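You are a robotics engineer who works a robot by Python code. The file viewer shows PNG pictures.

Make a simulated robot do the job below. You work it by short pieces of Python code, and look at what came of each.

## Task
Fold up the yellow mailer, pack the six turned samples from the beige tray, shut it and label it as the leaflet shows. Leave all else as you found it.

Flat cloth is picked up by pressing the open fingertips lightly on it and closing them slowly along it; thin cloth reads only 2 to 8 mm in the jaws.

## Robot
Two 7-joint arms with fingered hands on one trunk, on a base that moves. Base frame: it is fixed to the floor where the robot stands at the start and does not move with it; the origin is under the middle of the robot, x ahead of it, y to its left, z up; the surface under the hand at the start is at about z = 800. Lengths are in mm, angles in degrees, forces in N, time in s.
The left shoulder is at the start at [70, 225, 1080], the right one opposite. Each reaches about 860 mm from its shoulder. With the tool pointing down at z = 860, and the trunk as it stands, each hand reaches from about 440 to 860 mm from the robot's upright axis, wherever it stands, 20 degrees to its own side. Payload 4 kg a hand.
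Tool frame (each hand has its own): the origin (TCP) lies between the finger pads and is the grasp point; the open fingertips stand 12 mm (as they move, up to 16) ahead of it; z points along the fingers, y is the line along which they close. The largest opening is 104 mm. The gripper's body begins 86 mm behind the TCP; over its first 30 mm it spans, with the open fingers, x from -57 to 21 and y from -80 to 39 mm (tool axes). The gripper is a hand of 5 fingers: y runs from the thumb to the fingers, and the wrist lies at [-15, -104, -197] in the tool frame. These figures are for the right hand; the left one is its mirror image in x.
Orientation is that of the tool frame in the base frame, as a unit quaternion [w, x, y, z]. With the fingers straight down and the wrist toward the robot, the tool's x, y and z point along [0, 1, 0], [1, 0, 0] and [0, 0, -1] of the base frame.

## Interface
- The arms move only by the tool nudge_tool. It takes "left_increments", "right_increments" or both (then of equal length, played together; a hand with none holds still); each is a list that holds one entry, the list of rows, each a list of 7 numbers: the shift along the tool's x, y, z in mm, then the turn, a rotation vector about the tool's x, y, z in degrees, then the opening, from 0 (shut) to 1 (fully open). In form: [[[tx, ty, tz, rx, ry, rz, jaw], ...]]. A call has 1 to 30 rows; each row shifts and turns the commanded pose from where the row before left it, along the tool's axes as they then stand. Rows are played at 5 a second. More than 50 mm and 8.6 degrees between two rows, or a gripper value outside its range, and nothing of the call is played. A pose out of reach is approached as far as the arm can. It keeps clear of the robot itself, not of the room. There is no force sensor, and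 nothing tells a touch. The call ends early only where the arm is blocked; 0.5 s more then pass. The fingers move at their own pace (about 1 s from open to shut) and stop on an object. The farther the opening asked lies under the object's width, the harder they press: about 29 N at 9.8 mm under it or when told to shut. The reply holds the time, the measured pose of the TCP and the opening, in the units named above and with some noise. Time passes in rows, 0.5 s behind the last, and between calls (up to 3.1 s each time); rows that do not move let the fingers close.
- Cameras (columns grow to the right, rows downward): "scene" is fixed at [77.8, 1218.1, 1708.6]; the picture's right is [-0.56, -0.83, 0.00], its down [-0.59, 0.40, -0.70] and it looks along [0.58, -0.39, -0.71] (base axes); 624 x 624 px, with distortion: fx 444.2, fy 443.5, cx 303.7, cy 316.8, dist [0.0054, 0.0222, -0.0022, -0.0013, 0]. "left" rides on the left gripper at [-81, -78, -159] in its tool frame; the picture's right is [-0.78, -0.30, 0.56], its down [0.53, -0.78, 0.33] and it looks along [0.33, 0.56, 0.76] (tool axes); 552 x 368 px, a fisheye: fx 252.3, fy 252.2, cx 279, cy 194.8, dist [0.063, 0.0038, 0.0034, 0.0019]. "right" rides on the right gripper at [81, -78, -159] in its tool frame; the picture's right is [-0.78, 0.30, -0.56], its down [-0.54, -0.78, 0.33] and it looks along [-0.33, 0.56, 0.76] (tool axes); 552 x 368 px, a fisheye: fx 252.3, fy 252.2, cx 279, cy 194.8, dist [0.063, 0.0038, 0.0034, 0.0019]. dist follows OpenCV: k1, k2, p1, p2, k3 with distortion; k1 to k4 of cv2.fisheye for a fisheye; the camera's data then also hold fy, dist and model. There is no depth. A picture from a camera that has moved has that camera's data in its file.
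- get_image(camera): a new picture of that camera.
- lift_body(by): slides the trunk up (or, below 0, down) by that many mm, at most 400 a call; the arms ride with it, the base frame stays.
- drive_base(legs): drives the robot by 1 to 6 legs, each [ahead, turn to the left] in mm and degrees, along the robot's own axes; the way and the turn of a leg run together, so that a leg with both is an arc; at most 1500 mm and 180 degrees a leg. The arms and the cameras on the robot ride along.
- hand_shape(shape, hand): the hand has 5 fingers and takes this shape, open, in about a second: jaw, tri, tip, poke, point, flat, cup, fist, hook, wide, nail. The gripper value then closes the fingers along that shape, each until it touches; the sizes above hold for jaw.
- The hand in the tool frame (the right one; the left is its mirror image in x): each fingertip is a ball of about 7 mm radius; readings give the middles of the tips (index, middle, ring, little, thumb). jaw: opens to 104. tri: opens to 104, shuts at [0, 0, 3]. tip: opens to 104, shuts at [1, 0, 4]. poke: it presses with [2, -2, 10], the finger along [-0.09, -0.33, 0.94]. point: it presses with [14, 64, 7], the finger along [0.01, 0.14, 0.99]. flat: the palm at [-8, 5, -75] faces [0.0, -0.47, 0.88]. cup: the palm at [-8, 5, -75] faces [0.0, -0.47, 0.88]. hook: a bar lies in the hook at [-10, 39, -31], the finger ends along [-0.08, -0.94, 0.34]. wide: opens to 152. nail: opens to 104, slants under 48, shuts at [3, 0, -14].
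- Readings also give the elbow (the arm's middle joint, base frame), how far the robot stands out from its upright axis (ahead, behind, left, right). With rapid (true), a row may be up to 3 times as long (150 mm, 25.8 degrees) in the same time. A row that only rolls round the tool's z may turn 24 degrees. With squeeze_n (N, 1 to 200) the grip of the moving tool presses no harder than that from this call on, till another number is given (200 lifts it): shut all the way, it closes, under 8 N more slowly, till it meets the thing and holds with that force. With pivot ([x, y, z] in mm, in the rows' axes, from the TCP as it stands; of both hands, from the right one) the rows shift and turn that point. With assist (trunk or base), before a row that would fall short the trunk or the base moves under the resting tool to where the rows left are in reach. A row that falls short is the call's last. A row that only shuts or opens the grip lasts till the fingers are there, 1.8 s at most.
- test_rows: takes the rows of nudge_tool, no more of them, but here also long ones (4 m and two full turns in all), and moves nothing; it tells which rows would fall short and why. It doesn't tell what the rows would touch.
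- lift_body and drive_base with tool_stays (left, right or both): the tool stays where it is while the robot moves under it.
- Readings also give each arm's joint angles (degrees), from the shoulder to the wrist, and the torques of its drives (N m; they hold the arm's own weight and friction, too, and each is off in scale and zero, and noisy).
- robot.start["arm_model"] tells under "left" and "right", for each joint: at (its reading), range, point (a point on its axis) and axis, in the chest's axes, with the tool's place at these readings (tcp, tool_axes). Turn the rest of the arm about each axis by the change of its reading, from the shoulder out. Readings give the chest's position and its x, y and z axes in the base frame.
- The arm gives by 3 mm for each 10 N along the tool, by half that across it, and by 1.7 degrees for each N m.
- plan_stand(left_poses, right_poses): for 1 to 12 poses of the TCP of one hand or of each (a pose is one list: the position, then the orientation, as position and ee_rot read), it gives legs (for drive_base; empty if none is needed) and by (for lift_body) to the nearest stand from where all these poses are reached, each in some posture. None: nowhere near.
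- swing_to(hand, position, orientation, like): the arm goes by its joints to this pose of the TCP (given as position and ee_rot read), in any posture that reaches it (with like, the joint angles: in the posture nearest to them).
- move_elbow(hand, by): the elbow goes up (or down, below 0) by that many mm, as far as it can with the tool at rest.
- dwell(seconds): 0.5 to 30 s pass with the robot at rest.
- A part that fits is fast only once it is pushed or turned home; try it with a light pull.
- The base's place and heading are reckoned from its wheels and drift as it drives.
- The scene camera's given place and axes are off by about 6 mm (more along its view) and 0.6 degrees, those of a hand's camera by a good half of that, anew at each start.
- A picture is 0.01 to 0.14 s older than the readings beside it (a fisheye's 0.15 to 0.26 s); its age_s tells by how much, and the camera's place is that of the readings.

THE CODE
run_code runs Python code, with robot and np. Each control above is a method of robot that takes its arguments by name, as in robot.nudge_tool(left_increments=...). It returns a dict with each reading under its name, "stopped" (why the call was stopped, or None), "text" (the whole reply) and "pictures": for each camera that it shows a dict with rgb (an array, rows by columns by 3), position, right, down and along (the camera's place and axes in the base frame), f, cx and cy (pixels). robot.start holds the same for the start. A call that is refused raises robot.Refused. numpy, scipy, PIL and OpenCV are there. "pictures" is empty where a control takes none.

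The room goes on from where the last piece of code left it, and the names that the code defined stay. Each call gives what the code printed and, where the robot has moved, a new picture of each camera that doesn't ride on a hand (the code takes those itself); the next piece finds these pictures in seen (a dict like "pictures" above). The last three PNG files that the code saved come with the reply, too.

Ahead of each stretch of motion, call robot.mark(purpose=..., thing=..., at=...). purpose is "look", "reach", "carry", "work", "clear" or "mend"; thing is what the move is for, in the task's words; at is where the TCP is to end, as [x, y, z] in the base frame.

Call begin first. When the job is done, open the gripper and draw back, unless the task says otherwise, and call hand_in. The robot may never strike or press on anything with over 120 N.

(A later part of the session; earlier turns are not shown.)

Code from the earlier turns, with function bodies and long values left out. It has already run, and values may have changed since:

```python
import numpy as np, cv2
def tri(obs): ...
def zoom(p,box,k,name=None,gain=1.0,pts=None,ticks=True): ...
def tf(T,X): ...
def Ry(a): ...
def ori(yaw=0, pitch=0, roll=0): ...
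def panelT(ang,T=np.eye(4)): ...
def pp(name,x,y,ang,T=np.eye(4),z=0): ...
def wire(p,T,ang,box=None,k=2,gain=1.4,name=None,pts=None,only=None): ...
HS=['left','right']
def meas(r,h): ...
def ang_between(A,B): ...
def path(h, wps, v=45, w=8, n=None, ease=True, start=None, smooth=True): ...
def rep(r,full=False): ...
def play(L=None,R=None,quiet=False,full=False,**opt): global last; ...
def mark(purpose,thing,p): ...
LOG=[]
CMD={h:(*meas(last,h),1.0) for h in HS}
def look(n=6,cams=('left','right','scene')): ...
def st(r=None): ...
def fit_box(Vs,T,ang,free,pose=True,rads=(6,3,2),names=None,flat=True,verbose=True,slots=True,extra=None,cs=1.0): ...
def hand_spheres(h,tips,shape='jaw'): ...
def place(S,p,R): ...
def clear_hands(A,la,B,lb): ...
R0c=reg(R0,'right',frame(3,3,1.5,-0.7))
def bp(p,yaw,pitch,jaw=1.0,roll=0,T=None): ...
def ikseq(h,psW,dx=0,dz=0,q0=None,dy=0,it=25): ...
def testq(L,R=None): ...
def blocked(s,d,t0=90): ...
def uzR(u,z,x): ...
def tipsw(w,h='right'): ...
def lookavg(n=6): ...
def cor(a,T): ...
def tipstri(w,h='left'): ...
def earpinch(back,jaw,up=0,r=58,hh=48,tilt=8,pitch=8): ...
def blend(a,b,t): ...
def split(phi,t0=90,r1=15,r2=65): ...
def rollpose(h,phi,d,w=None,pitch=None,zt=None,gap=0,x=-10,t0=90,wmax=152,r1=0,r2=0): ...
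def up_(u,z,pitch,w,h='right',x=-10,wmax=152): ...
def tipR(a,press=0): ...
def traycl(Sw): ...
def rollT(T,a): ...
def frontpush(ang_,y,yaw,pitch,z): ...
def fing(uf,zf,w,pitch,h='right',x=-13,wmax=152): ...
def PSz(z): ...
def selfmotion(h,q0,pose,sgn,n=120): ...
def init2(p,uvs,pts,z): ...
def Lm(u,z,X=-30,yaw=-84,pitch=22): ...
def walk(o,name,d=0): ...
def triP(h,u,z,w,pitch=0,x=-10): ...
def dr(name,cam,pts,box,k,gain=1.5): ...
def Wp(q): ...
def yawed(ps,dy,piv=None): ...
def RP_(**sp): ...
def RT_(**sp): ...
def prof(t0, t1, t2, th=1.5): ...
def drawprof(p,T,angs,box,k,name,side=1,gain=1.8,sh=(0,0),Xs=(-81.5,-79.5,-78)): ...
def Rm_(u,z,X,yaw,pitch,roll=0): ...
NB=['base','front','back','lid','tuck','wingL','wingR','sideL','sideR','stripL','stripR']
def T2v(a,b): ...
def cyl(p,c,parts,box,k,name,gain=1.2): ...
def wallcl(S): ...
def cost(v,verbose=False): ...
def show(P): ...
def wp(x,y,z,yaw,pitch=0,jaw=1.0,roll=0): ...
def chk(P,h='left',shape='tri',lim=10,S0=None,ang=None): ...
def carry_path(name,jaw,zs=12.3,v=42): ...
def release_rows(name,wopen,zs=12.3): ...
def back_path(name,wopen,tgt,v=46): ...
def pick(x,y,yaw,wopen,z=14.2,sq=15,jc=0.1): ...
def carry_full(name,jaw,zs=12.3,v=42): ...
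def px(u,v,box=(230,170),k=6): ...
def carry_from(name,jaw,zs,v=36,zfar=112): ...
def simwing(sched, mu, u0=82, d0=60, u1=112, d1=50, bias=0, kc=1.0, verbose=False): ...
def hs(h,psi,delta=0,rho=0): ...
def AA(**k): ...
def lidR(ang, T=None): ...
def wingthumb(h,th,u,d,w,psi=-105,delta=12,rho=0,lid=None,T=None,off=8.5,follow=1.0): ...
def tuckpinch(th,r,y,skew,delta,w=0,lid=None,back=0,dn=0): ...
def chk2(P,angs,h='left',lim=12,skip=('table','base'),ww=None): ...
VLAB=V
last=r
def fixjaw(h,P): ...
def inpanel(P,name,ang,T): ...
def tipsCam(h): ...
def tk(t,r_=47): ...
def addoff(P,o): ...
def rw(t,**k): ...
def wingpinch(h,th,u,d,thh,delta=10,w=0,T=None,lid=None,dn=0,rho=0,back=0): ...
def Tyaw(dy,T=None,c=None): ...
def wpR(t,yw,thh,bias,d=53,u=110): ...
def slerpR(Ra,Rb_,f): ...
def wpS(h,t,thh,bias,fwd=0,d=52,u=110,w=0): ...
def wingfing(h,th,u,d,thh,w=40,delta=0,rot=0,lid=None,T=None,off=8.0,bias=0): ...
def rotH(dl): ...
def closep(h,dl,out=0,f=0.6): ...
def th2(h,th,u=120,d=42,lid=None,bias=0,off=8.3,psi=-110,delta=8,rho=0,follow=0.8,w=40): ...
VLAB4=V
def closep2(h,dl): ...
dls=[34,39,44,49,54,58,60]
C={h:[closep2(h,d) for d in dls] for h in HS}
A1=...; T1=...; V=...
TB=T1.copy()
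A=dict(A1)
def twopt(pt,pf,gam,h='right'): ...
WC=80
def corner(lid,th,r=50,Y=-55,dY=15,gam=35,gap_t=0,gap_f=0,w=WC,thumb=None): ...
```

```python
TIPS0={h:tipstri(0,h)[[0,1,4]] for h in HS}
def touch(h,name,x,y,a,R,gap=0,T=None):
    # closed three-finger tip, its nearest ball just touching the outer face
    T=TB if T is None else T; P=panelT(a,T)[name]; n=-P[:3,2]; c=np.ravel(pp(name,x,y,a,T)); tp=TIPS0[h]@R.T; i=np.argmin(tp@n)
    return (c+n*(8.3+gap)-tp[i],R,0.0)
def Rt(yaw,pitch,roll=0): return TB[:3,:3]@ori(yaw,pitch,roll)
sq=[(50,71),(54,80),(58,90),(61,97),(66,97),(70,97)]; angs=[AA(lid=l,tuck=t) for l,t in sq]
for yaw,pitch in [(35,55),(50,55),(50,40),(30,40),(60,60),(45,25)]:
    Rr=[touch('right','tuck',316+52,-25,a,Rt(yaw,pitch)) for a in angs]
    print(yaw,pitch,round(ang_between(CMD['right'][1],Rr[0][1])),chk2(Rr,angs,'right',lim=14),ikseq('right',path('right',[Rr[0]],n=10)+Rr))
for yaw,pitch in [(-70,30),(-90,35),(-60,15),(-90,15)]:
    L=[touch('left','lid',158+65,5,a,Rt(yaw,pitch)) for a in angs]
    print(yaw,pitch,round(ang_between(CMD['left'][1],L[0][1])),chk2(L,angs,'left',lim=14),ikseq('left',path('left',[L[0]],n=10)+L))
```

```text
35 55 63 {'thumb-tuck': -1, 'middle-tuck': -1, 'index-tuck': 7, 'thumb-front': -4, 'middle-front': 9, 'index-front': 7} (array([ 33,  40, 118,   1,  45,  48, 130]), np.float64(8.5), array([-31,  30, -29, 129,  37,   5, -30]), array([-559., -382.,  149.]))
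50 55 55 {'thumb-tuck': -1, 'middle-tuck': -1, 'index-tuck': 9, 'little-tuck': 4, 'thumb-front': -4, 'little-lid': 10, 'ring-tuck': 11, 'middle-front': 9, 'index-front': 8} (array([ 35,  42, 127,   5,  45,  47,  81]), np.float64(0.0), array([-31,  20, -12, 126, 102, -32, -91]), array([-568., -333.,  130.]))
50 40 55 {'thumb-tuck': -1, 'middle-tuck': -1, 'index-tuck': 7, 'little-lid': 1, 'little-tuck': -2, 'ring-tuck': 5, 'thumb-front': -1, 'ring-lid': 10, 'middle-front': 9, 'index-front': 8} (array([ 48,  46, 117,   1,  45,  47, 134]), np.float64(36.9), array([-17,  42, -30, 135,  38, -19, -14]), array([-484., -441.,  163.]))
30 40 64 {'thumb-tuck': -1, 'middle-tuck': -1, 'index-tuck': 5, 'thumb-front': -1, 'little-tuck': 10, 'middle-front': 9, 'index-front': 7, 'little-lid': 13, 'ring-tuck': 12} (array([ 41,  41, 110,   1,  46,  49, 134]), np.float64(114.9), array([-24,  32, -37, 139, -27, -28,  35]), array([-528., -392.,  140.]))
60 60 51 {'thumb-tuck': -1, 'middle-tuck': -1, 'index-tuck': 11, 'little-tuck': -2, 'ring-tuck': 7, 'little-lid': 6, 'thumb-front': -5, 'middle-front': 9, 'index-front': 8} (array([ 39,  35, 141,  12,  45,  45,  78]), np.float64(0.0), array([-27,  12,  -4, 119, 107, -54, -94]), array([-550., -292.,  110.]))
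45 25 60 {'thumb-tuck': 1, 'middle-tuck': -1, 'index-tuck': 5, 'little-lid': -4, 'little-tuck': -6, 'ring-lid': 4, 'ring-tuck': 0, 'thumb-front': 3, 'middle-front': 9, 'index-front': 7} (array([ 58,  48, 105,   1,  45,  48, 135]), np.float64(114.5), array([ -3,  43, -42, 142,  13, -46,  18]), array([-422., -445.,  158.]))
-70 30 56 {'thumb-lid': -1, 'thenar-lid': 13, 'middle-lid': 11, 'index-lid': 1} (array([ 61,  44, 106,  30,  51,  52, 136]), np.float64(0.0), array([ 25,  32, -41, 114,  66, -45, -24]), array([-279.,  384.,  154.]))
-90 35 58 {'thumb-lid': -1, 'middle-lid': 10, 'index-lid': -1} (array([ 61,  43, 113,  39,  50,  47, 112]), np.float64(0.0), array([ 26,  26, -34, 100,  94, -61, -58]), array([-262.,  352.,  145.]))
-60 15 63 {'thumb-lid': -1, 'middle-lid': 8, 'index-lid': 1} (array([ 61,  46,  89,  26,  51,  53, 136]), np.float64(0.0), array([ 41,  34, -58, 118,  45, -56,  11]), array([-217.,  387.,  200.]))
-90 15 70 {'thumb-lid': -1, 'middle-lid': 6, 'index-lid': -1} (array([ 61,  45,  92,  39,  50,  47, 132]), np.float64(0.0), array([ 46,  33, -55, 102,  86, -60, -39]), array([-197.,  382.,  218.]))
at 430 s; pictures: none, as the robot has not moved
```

```python
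for dx in (-80,-110):
  for yaw,pitch in [(35,50),(45,50),(25,45)]:
    Rr=[touch('right','tuck',316+50,-25,a,Rt(yaw,pitch)) for a in angs]
    print(dx,yaw,pitch,ikseq('right',path('right',[Rr[0]],n=10)+Rr,dx=dx))
  L=[touch('left','lid',158+65,5,a,Rt(-70,30)) for a in angs]; print('  left',ikseq('left',path('left',[L[0]],n=10)+L,dx=dx))
  for yaw in (0,15): print('  label',yaw,ikseq('right',path('right',[wp(170,-365,80,yaw,62)],n=12),dx=dx))
zoom(V['scene'],(420,205,495,265),14,'a.png',1.2)
zoom(VLAB['right'],(320,300,430,368),9,'b.png',1.3)
zoom(VLAB4['left'],(255,135,335,205),12,'c.png',1.3)
```

```text
-80 35 50 (array([ 50,  40, 120,   8,  47,  45, 133]), np.float64(0.0), array([-16,  26, -27, 125,  21, -11,  -7]), array([-571., -362.,  113.]))
-80 45 50 (array([ 56,  42, 114,  12,  47,  45, 133]), np.float64(0.0), array([ -7,  38, -33, 122,  57,  -7, -31]), array([-522., -421.,  140.]))
-80 25 45 (array([ 50,  37, 115,   5,  47,  46, 134]), np.float64(0.0), array([-16,  22, -32, 129, -21, -25,  29]), array([-573., -341.,  105.]))
  left (array([ 76,  42, 106,  47,  51,  49, 132]), np.float64(0.0), array([ 34,  26, -41,  97,  76, -47, -36]), array([-312.,  353.,  166.]))
  label 0 (array([ 79,  22, 113,  57,  47,  44,  56]), np.float64(0.0), array([  30,   -1,   34,   59,  100,  -32, -116]), array([-324., -237.,  129.]))
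  label 15 (array([ 81,  29, 111,  45,  47,  42,  62]), np.float64(0.0), array([  35,    6,   36,   47,   94,  -50, -110]), array([-301., -281.,  151.]))
-110 35 50 (array([ 56,  40, 120,  13,  47,  44, 132]), np.float64(0.0), array([-10,  25, -27, 121,  24, -12,  -7]), array([-571., -360.,  107.]))
-110 45 50 (array([ 62,  41, 113,  17,  47,  43, 132]), np.float64(0.0), array([ -1,  37, -34, 118,  62,  -8, -34]), array([-524., -418.,  137.]))
-110 25 45 (array([ 55,  37, 115,   9,  48,  45, 132]), np.float64(0.0), array([-11,  21, -32, 125, -15, -25,  27]), array([-575., -337.,   98.]))
  left (array([ 81,  40, 107,  54,  52,  48, 129]), np.float64(0.0), array([ 37,  24, -40,  90,  79, -48, -41]), array([-325.,  338.,  171.]))
  label 0 (array([ 85,  22, 107,  47,  47,  43,  49]), np.float64(0.0), array([  37,   -1,   40,   49,   98,  -35, -123]), array([-319., -238.,  155.]))
  label 15 (array([ 86,  31, 105,  31,  47,  41,  53]), np.float64(0.0), array([  44,    8,   42,   33,   92,  -52, -119]), array([-296., -294.,  186.]))
at 430 s; pictures: a.png, b.png, c.png
```

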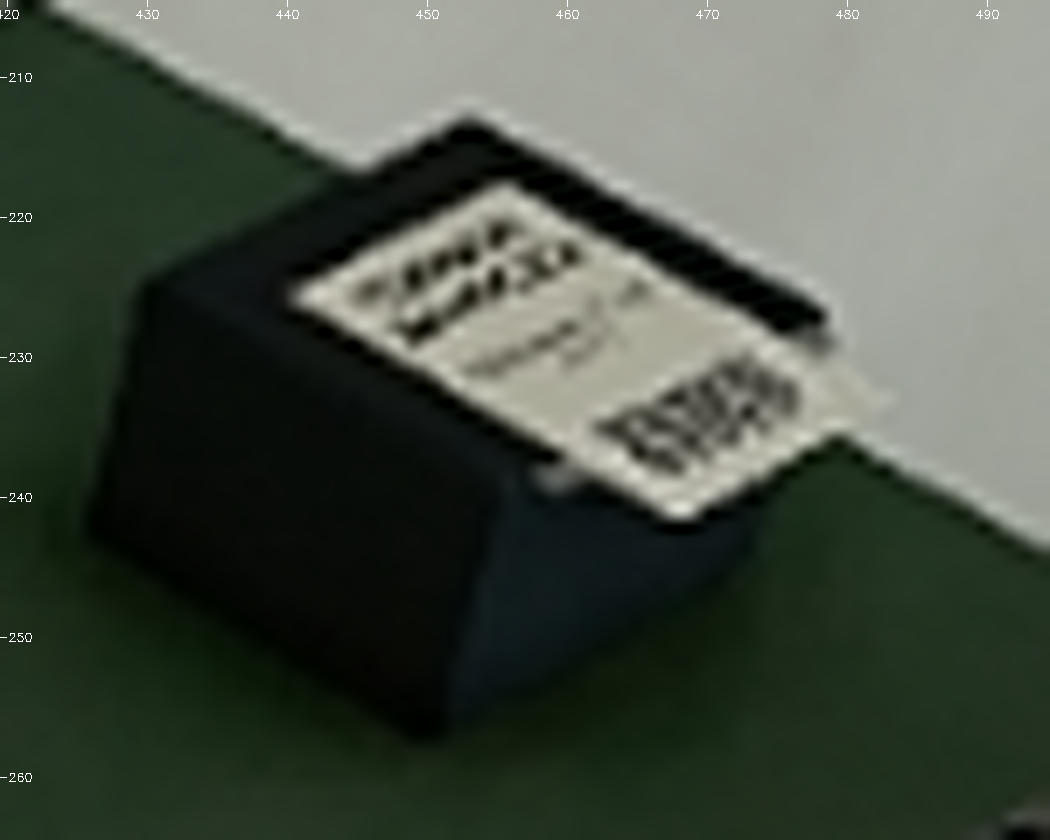

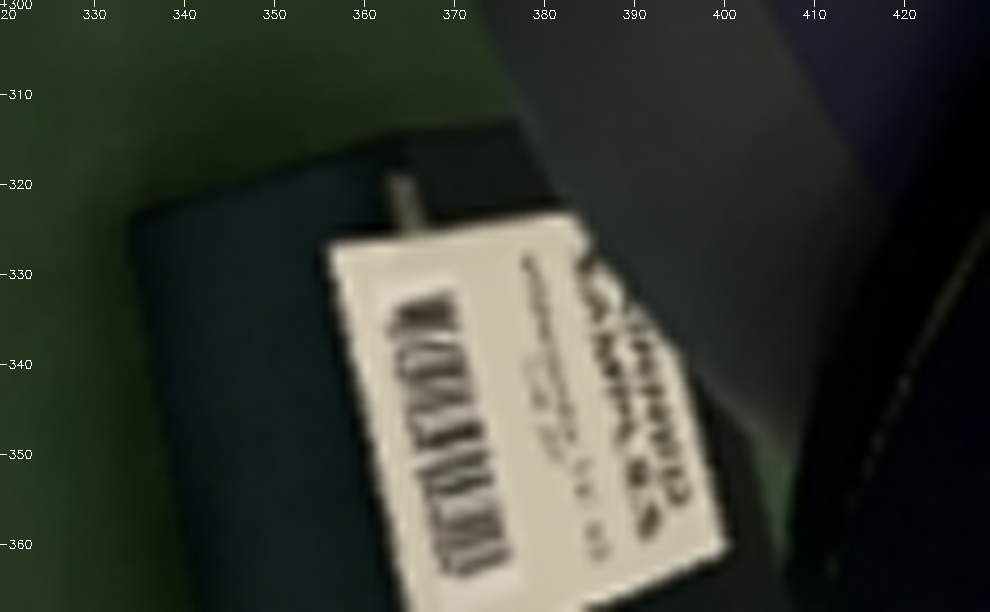

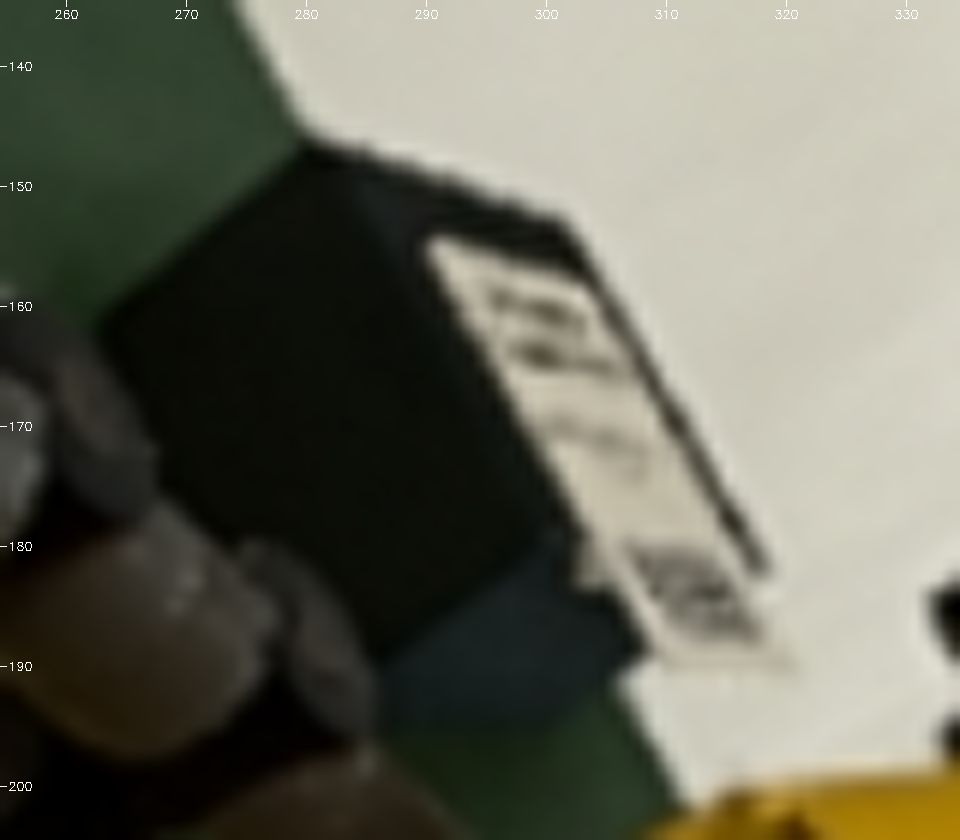

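```python
sS=lambda u,v:px(u,v,(420,205),14); sR=lambda u,v:px(u,v,(320,300),9); sL=lambda u,v:px(u,v,(255,135),12)
Sc,Rc,Lc=V['scene'],VLAB['right'],VLAB4['left']
obs=dict(FL=[(Sc,sS(289,297)),(Lc,sL(424,236))],FR=[(Sc,sS(505,182)),(Lc,sL(585,275)),(Rc,sR(730,547))],NR=[(Sc,sS(892,402)),(Lc,sL(796,668))],NL=[(Sc,sS(680,523)),(Lc,sL(664,668)),(Rc,sR(328,243))])
try:
    obs['FL'].append((R0c,(218.3,82.3))); obs['FR'].append((R0c,(253.8,106.5))); obs['NR'].append((R0c,(229.3,151.8))); obs['NL'].append((R0c,(186.3,124)))
except Exception as e: print(e)
LB={}
for k,o in obs.items(): LB[k],res_=tri(o); print(k,np.round(LB[k],1),np.round(res_,1))
print(np.linalg.norm(LB['FL']-LB['FR']),np.linalg.norm(LB['NL']-LB['NR']),np.linalg.norm(LB['FL']-LB['NL']),np.linalg.norm(LB['FR']-LB['NR']))
print('bar',tri([(Sc,sS(548,482)),(Lc,sL(590,580)),(Rc,sR(398,178))]))
```

```text
FL [ 265.2 -324.4   75.8] [0.8 0.7 1.4]
FR [ 264.2 -400.9   77.5] [1.1 0.4 1.3 0.4]
NR [ 152.5 -400.    73.8] [1.6 1.7 0.9]
NL [ 151.9 -322.5   75.5] [1.  0.5 0.7 0.4]
76.4466026769645 77.5433600581726 113.33905968557518 111.80148481440196
bar (array([ 176.9, -311.9,   75.8]), [2.16257687350634, 3.2144829563352575, 1.597469500190028])
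at 430 s; pictures: none, as the robot has not moved
```

```python
mark('work','tuck flap of the mailer',CMD['right'][0])
before={h:meas(last,h) for h in HS}
r=robot.drive_base(legs=[[-100,0]],tool_stays='both'); last=r; LOG.append(r); print(r['stopped'],r['robot x, y, heading']); rep(r); st()
V=look(5)
T1,A1=fit_box([V['scene'],V['left'],V['right']],TB,AA(wingL=96,wingR=96),['lid','tuck'],rads=(6,3,2),names=NB)
Tl,_=fit_box([V['left'],V['right']],TB,A1,['lid','tuck'],rads=(5,3,2),names=NB,cs=0.05)
Ts,_=fit_box([V['scene']],TB,A1,['lid','tuck'],rads=(4,2,2),names=NB)
```

```text
None [-6.0, 419.5, 3.2]
t=432.5 stopped=None
 l p=[-76.6  92.7 136.8] dev=[2.4 1.  3.4] ypr=[-76.9  61.  -48.1] dang=0.2 w=39.2 el=[-418.  364.  120.] q=[ 13.  26. -13.  87. 122. -59. -40.]
 r p=[ -73.4 -137.   133.3] dev=[-0.9 -1.5  0.4] ypr=[80.4 61.3 48.1] dang=0.3 w=39.6 el=[-408. -390.  145.] q=[ 20.  31. -19.  77. 131. -66. -45.]
  l cmd [-78.9  91.7 133.4] cam dev [0.6 0.2 1.6] rot [ 0.1 -0.1 -0. ] meas dev [2.4 1.  3.4] w 39.2 idx [-7.8, 25.1, 3.8] th [0.0, -27.5, 3.2] tq [10.99, 3.63, 3.29, 6.42, 0.97, -0.11, -0.02]
  r cmd [ -72.5 -135.5  132.9] cam dev [-1.5 -2.7 -0.3] rot [-0.2  0.   0.1] meas dev [-0.9 -1.5  0.4] w 39.6 idx [8.7, 25.9, 3.8] th [-0.2, -27.5, 2.3] tq [6.77, 7.61, 3.86, 3.26, 0.49, -0.1, -0.03]
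([-56.6, -23.4, 1.5], [1.32, 0.0, 0.0]) {'front': 84.3, 'back': 86.5, 'lid': 58.4, 'wingL': 96.0, 'ebL': 90.0, 'efL': 92.0, 'wingR': 96.0, 'ebR': 92.0, 'efR': 93.0, 'sideR': 90.0, 'stripR': 90.0, 'inR': 90.0, 'sideL': 90.0, 'stripL': 90.0, 'inL': 90.0, 'tuck': 71.6} [46, 35, 43] 0.23 [[-0.0, 0.0, 0.0], [-1.1, 1.3, 0.6], [0.2, 1.8, -0.9]]
([-56.5, -25.4, 1.5], [1.96, 0.0, 0.0]) {'front': 84.3, 'back': 86.5, 'lid': 56.8, 'wingL': 96.0, 'ebL': 90.0, 'efL': 92.0, 'wingR': 96.0, 'ebR': 92.0, 'efR': 93.0, 'sideR': 90.0, 'stripR': 90.0, 'inR': 90.0, 'sideL': 90.0, 'stripL': 90.0, 'inL': 90.0, 'tuck': 70.1} [32, 37] 0.42 [[-0.0, -0.0, 0.0], [-0.0, 0.0, -0.0]]
([-56.3, -29.2, 1.5], [0.84, 0.0, 0.0]) {'front': 84.3, 'back': 86.5, 'lid': 60.0, 'wingL': 96.0, 'ebL': 90.0, 'efL': 92.0, 'wingR': 96.0, 'ebR': 92.0, 'efR': 93.0, 'sideR': 90.0, 'stripR': 90.0, 'inR': 90.0, 'sideL': 90.0, 'stripL': 90.0, 'inL': 90.0, 'tuck': 76.5} [47] 0.12 [[0.0, 0.0, 0.0]]
at 432 s; pictures: scene
```

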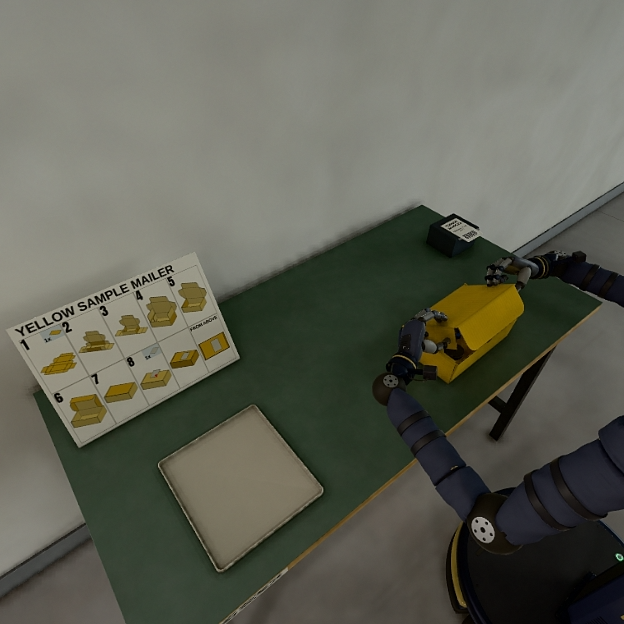

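```python
TB=T1.copy(); A=dict(A1); A['wingL']=A['wingR']=89; A['lid']=57.8
RL=Rt(-75,28); RR=Rt(42,47)
a50=AA(lid=50,tuck=71)
eL=touch('left','lid',158+65,0,a50,RL,gap=16); eR=touch('right','tuck',316+52,-20,a50,RR,gap=18)
pl,Rl,jl=CMD['left']; pr,Rr_,jr=CMD['right']
wl=[(pl+[2,22,12],Rl,jl),(pl+[18,22,52],slerpR(Rl,RL,0.3),0.2),((pl+eL[0])/2+[10,5,42],slerpR(Rl,RL,0.7),0),eL]
wr=[(pr+[0,-24,12],Rr_,jr),(pr+[-30,-30,48],slerpR(Rr_,RR,0.35),0.2),(eR[0]+[-14,-55,10],slerpR(Rr_,RR,0.75),0),eR]
L=fixjaw('left',path('left',wl,n=11)); R=fixjaw('right',path('right',wr,n=11))
for a in (AA(lid=57),AA(lid=45)): print(chk2(L[3:],a),chk2(R[3:],a,'right'))
S,l=hand_spheres('left',tipstri(0),'tri'); S2,l2=hand_spheres('right',tipstri(0,'right'),'tri'); print(clear_hands(place(S,*eL[:2]),l,place(S2,*eR[:2]),l2))
show(L); testq(L,R)
```

```text
{} {}
{'index-lid': 9, 'index-wingL': 11, 'thumb-lid': -2, 'thumb-wingL': 2} {'index-tuck': 8, 'middle-wingR': 6, 'index-wingR': 11, 'thumb-tuck': 8, 'middle-tuck': 8}
(102, 'palm', 'middle')
[-78.  106.7 139.8] [-77.   61.2 -48.2] 0.38
[-75.  113.7 153.5] [-75.8  58.8 -45.8] 0.38
[-69.  113.7 173.7] [-73.7  53.9 -40.3] 0.3
[-61.8 113.7 185.2] [-72.4  49.6 -34.7] 0.21
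[-53.9 105.2 185.1] [-71.6  45.7 -29. ] 0.14
[-44.7  80.9 184.2] [-71.2  42.  -23.3] 0.06
[-34.7  51.5 182.8] [-71.3  38.5 -17.6] 0.0
[-24.2  26.1 179.4] [-71.7  35.2 -11.9] 0.0
[-12.9   1.2 166.6] [-72.5  31.8  -6.2] 0.0
[ -3.8 -18.1 152.9] [-73.3  29.2  -2. ] 0.0
[  0.6 -27.3 146.1] [-73.7  28.    0. ] 0.0
OK
at 432 s; pictures: scene
```

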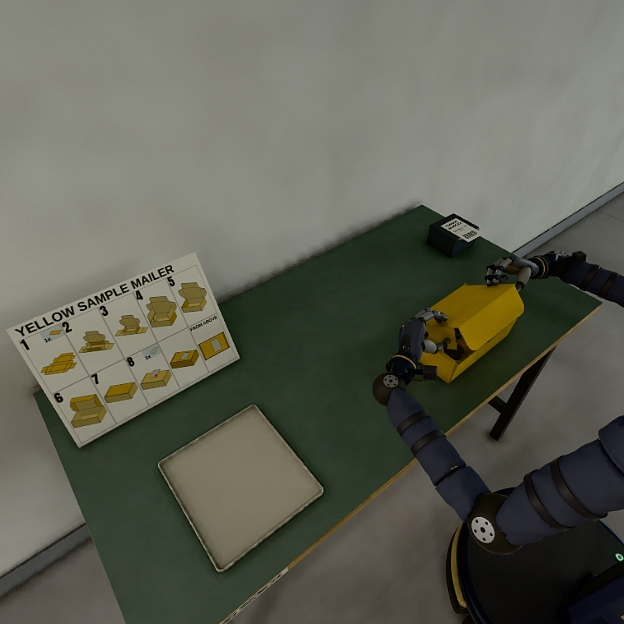

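```python
wl=[(pl+[4,22,12],Rl,jl),(pl+[40,24,50],slerpR(Rl,RL,0.3),0.2),((pl+eL[0])/2+[28,8,42],slerpR(Rl,RL,0.7),0),eL]
L=fixjaw('left',path('left',wl,n=11)); print(chk2(L[3:],AA(lid=45)))
mark('reach','tuck flap of the mailer',eR[0])
r=play(L,R,squeeze_n=10); st(); lfree=last; rfree=last
V=look(5)
T1,A1=fit_box([V['scene'],V['left'],V['right']],TB,AA(lid=52),['lid','tuck'],rads=(10,5,2),names=NB)
wire(V['left'],T1,A1,(100,50,552,368),2,name='a.png'); wire(V['scene'],T1,A1,(350,190,570,400),4,name='b.png'); wire(V['right'],T1,A1,(0,50,450,368),2,name='c.png')
```

```text
{'thumb-lid': 9, 'index-lid': 10}
t=436.0 stopped=None
 l p=[  2.4 -26.5 148.1] dev=[1.8 0.8 2. ] ypr=[-73.8  28.1  -0. ] dang=0.2 w=0.0 el=[-281.  324.  193.] q=[ 44.  21. -39.  85.  83. -56. -43.]
 r p=[-141.2  -46.6  194.4] dev=[-0.6 -3.4  1.1] ypr=[43.3 47.2  0.1] dang=0.2 w=0.0 el=[-503. -382.  118.] q=[  0.  30. -23. 135.  34. -35.  -3.]
  l cmd [  0.6 -27.3 146.1] cam dev [ 2.6 -0.   2.4] rot [-0. -0. -0.] meas dev [1.8 0.8 2. ] w 0.0 idx [-8.5, 1.9, 4.1] th [-0.5, -4.2, 2.0] tq [17.62, 0.2, 4.9, 5.29, 0.5, 0.89, 0.1]
  r cmd [-140.6  -43.3  193.3] cam dev [-1.9 -2.5  0.2] rot [ 0.1 -0.   0. ] meas dev [-0.6 -3.4  1.1] w 0.0 idx [8.6, 2.7, 3.9] th [0.3, -4.0, 1.8] tq [3.35, 5.63, 3.43, 4.01, 0.01, 0.84, 0.05]
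([-56.1, -23.8, 1.5], [1.54, 0.0, 0.0]) {'front': 84.3, 'back': 86.5, 'lid': 46.3, 'wingL': 89.0, 'ebL': 90.0, 'efL': 92.0, 'wingR': 89.0, 'ebR': 92.0, 'efR': 93.0, 'sideR': 90.0, 'stripR': 90.0, 'inR': 90.0, 'sideL': 90.0, 'stripL': 90.0, 'inL': 90.0, 'tuck': 72.5} [59, 21, 64] 0.17 [[-0.0, 0.1, 0.0], [0.9, 1.2, 0.0], [0.4, 3.1, 0.5]]
at 436 s; pictures: scene, a.png, b.png, c.png
```

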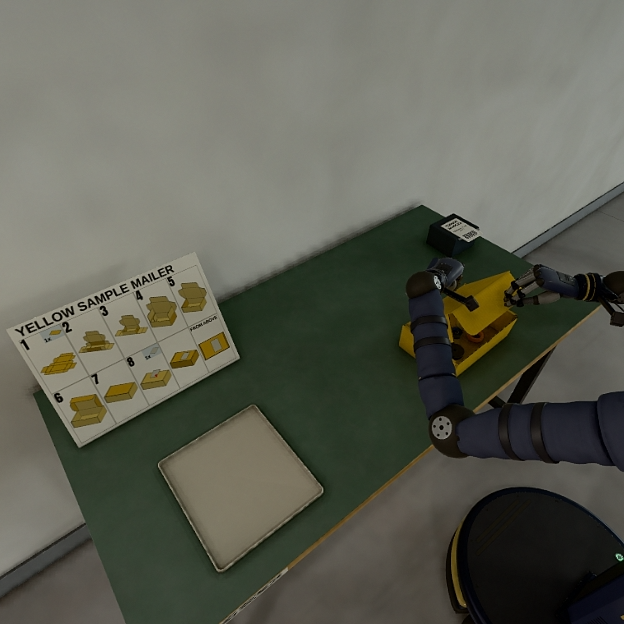

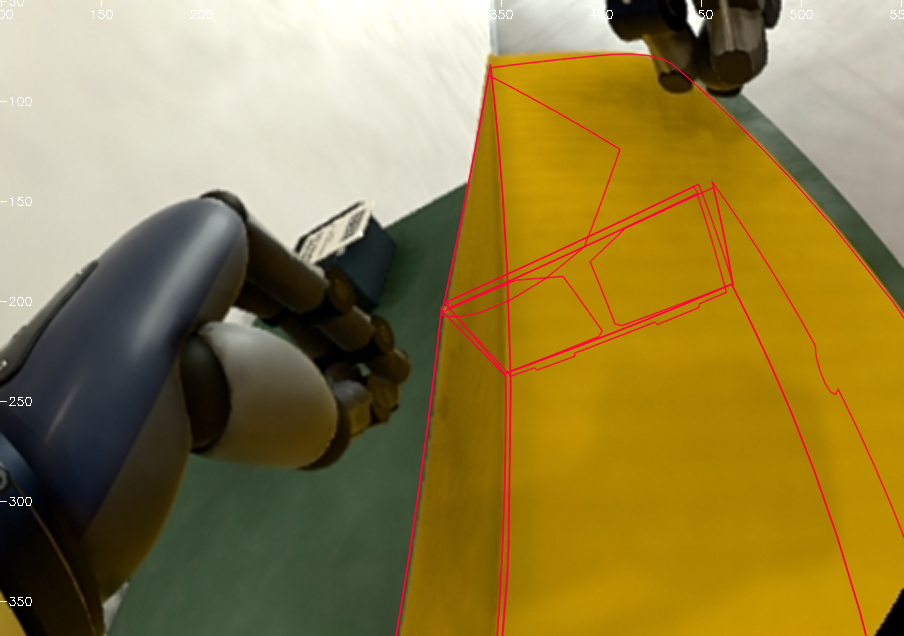

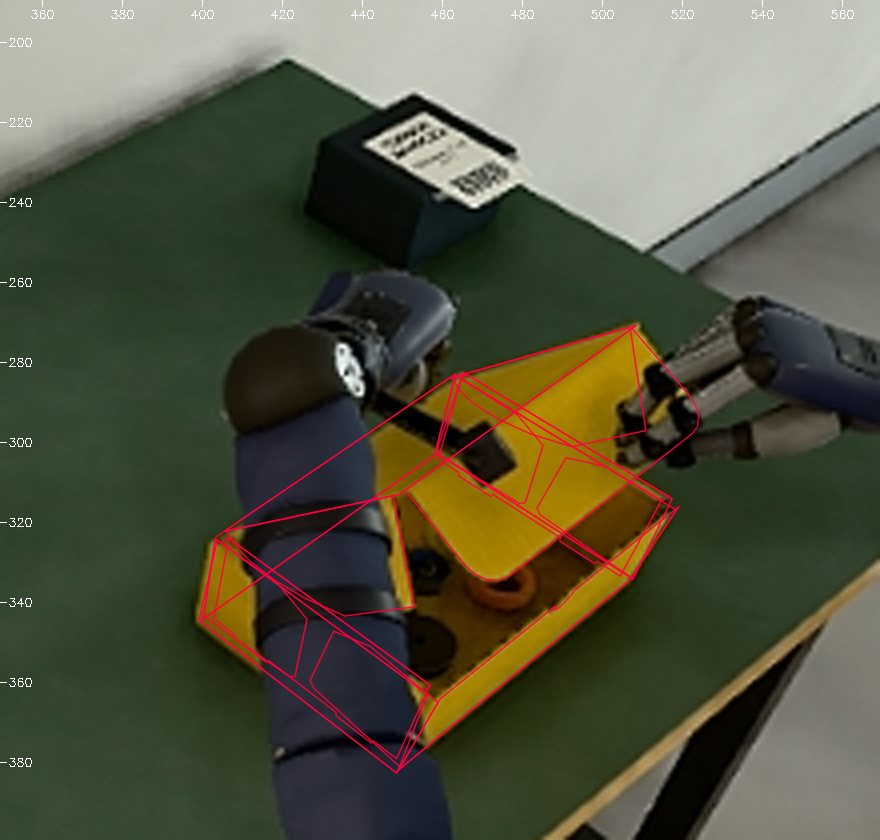

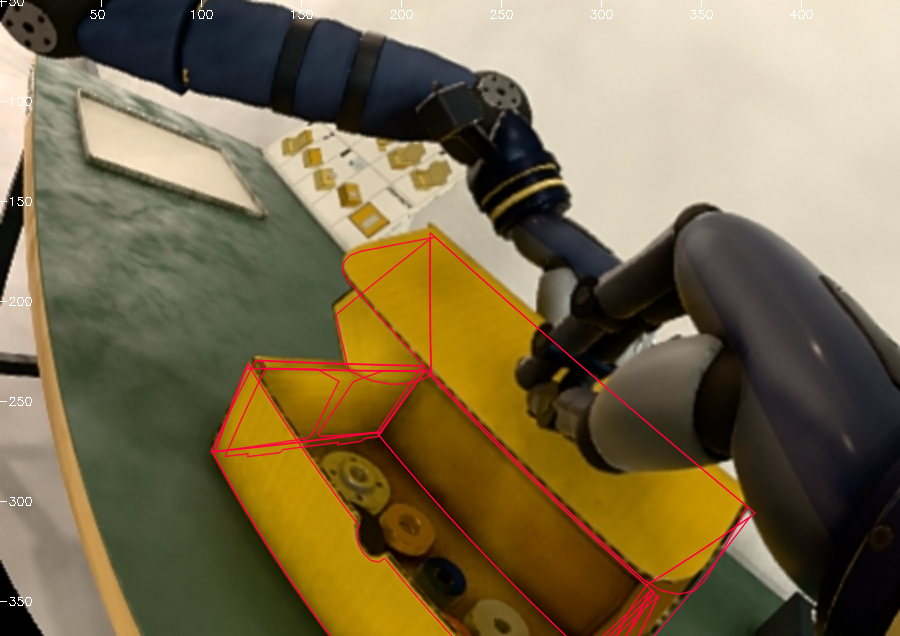

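```python
TB=T1.copy(); A=dict(A1)
for h in HS: TIPS0[h]=np.array(last[h+'_fingertips'])[[0,1,4]]
def both(l,t,r_,bR,u=65,bL=3.0):
    a=AA(lid=l,tuck=t); p,R_,j=touch('left','lid',158+u,0,a,RL,gap=-bL); return (p+[-1,0,0],R_,j),touch('right','tuck',316+r_,-20,a,RR,gap=-bR)
sq=[(44,66,52,0,65,-2),(47,71,52,0,65,2),(51,77,52,1,65,3),(54,84,52,2,65,3),(57,91,51,3,65,3),(59,96,50,3.5,65,3),(60,97,50,3.5,65,3)]
Q=[both(*s_) for s_ in sq]; L=[q[0] for q in Q]; R=[q[1] for q in Q]; an=[AA(lid=s_[0],tuck=s_[1]) for s_ in sq]
print(chk2(L,an),chk2(R,an,'right'))
mark('work','tuck flap of the mailer',R[-1][0])
if testq(L,R):
    r=play(L,R); st()
    V=look(5)
    T1,A1=fit_box([V['scene'],V['left'],V['right']],TB,AA(lid=60,tuck=96),['lid','tuck'],rads=(10,5,2),names=NB)
    print(np.round(inpanel(tipsCam('right'),'tuck',A1,T1)[[0,1,4]]-[316,0,0],1),np.round(inpanel(tipsCam('left'),'lid',A1,T1)[[0,1,4]]-[158,0,0],1))
    zoom(V['left'],(250,0,552,368),2,'a.png',1.4); wire(V['scene'],T1,A1,(350,190,570,400),4,name='b.png'); wire(V['right'],T1,A1,(50,100,450,368),3,name='c.png')
```

```text
{'thumb-lid': -4, 'index-lid': -2, 'middle-lid': 8} {'thumb-tuck': -4, 'middle-tuck': -5, 'index-tuck': 6, 'little-tuck': 10}
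OK
t=437.9 stopped=None
 l p=[-13.4 -17.  124.7] dev=[ 1.7 -0.   3.8] ypr=[-73.8  28.1  -0. ] dang=0.2 w=0.0 el=[-300.  334.  177.] q=[ 39.  23. -39.  87.  83. -54. -45.]
 r p=[-139.7  -46.   122.1] dev=[-2.4 -3.5 -0.5] ypr=[43.3 47.2  0. ] dang=0.2 w=0.0 el=[-525. -399.  126.] q=[ -4.  33. -29. 126.  36. -20.  -8.]
  l cmd [-15.1 -17.  120.9] cam dev [ 2.2 -0.2  3.2] rot [-0.  -0.1  0.1] meas dev [ 1.7 -0.   3.8] w 0.0 idx [-8.4, 2.7, 4.9] th [-0.5, -4.2, 2.0] tq [15.8, 0.95, 4.55, 5.44, 0.64, 0.54, 0.12]
  r cmd [-137.3  -42.5  122.6] cam dev [-1.5 -4.3 -0.2] rot [ 0.1 -0.1 -0.1] meas dev [-2.4 -3.5 -0.5] w 0.0 idx [8.6, 2.7, 3.9] th [0.3, -4.0, 1.8] tq [3.11, 5.23, 4.09, 3.79, -0.14, 0.56, 0.0]
([-56.8, -23.6, 1.5], [1.68, 0.0, 0.0]) {'front': 84.3, 'back': 86.5, 'lid': 59.0, 'wingL': 89.0, 'ebL': 90.0, 'efL': 92.0, 'wingR': 89.0, 'ebR': 92.0, 'efR': 93.0, 'sideR': 90.0, 'stripR': 90.0, 'inR': 90.0, 'sideL': 90.0, 'stripL': 90.0, 'inL': 90.0, 'tuck': 97.7} [57, 9, 51] 0.22 [[0.0, 0.2, -0.0], [-2.7, 1.7, 2.3], [0.7, 1.9, -1.0]]
[[ 59.2 -11.2 -15.7]
 [ 54.4 -25.1  -6.6]
 [ 61.9 -21.5 -13.3]] [[ 64.8  -1.5  -7.8]
 [ 52.2   3.7 -18.4]
 [ 59.7   7.7 -10.5]]
at 438 s; pictures: scene, a.png, b.png, c.png
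```

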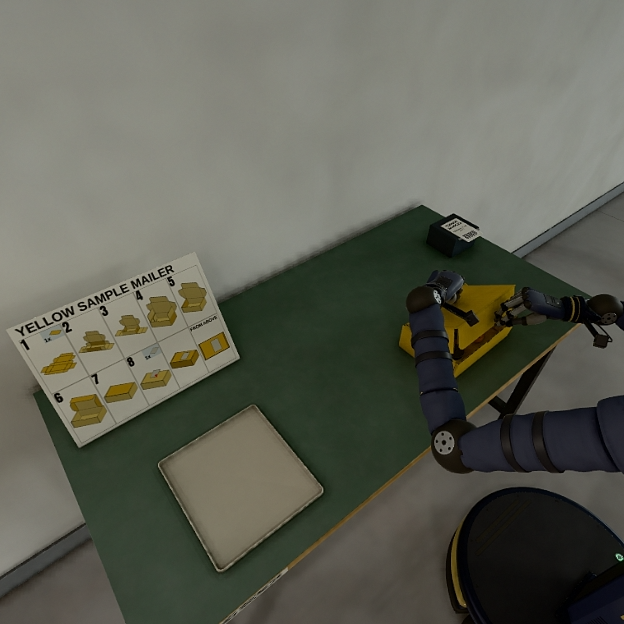

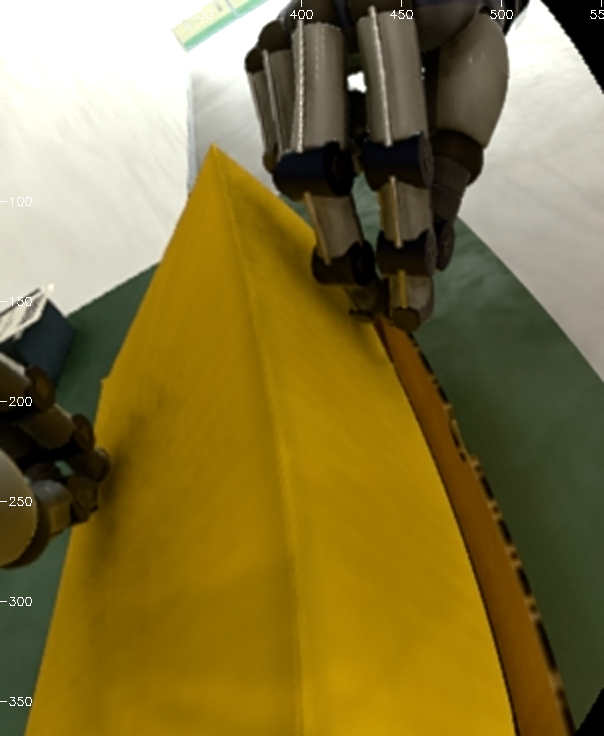

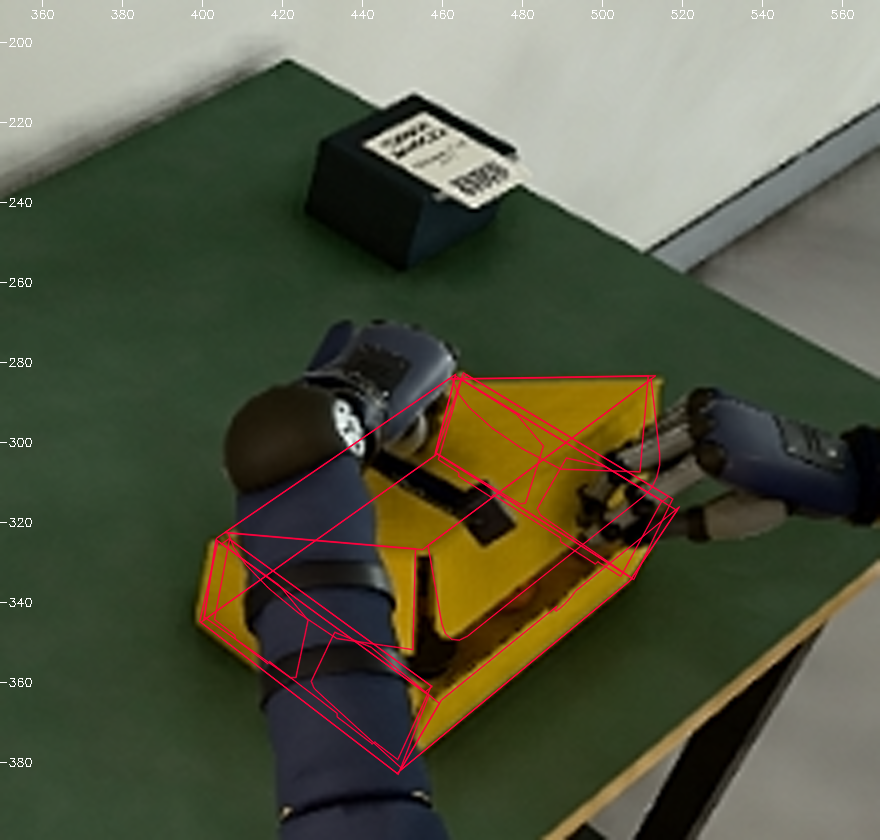

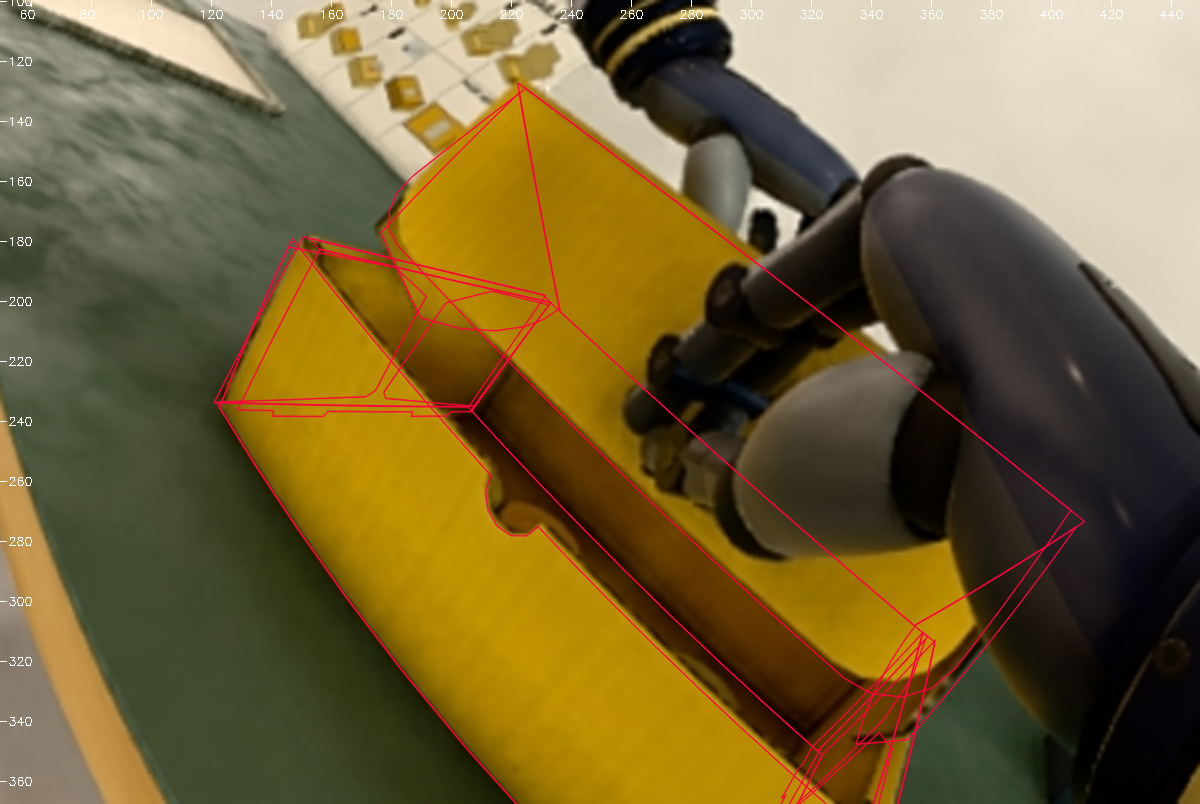

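```python
sq=[(62,97,49,3.5,66,3),(65,97,46,3.5,68,3),(68,97,43,3.5,70,3),(71,97,39,3.5,72,3),(73,96,36,3.5,74,3)]
Q=[both(*s_) for s_ in sq]; L=[q[0] for q in Q]; R=[q[1] for q in Q]; an=[AA(lid=s_[0]-1,tuck=s_[1]) for s_ in sq]
print(chk2(L,an),chk2(R,an,'right'))
if testq(L,R):
    r=play(L,R); st()
    V=look(5)
    T1,A1=fit_box([V['scene'],V['left'],V['right']],TB,AA(lid=72,tuck=96),['lid','tuck'],rads=(8,4,2),names=NB)
    zoom(V['left'],(250,0,552,368),2,'a.png',1.4); wire(V['scene'],T1,A1,(350,190,570,400),4,name='b.png'); zoom(V['right'],(50,100,450,368),3,'c.png',1.4)
```

```text
{'thumb-lid': -7, 'middle-lid': 4, 'index-lid': -3} {'little-lid': 4, 'little-tuck': 3, 'thumb-tuck': 2, 'middle-tuck': -6, 'index-tuck': 5, 'ring-tuck': 6, 'ring-lid': 8, 'thumb-front': 6}
OK
t=439.4 stopped=None
 l p=[-25.8 -17.  117.6] dev=[5.5 0.4 6.1] ypr=[-73.4  28.3   0.2] dang=0.4 w=0.0 el=[-311.  341.  173.] q=[ 37.  24. -39.  90.  82. -53. -44.]
 r p=[-142.4  -45.3   97.8] dev=[-1.8 -2.7 -1.9] ypr=[43.2 46.9  0. ] dang=0.2 w=0.0 el=[-529. -401.  129.] q=[ -5.  34. -31. 123.  36. -15. -10.]
  l cmd [-31.3 -17.4 111.5] cam dev [4.2 1.5 4.8] rot [-0.4 -0.4  0.3] meas dev [5.5 0.4 6.1] w 0.0 idx [-7.6, 2.1, 4.1] th [1.8, -4.4, 1.3] tq [9.77, 1.66, 1.01, 4.98, 0.83, -1.41, 0.28]
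  r cmd [-140.6  -42.5   99.7] cam dev [-2.4 -2.4 -2.2] rot [ 0.1  0.1 -0.1] meas dev [-1.8 -2.7 -1.9] w 0.0 idx [8.6, 2.7, 3.9] th [0.3, -4.0, 1.8] tq [3.77, 5.74, 4.92, 4.57, -0.11, 1.17, 0.01]
([-55.1, -22.3, 1.5], [1.95, 0.0, 0.0]) {'front': 84.3, 'back': 86.5, 'lid': 75.0, 'wingL': 89.0, 'ebL': 90.0, 'efL': 92.0, 'wingR': 89.0, 'ebR': 92.0, 'efR': 93.0, 'sideR': 90.0, 'stripR': 90.0, 'inR': 90.0, 'sideL': 90.0, 'stripL': 90.0, 'inL': 90.0, 'tuck': 106.0} [44, 4, 34] 0.14 [[-0.1, 0.1, 0.0], [1.3, -0.8, -1.0], [1.4, 1.2, 0.7]]
at 439 s; pictures: scene, a.png, b.png, c.png
```

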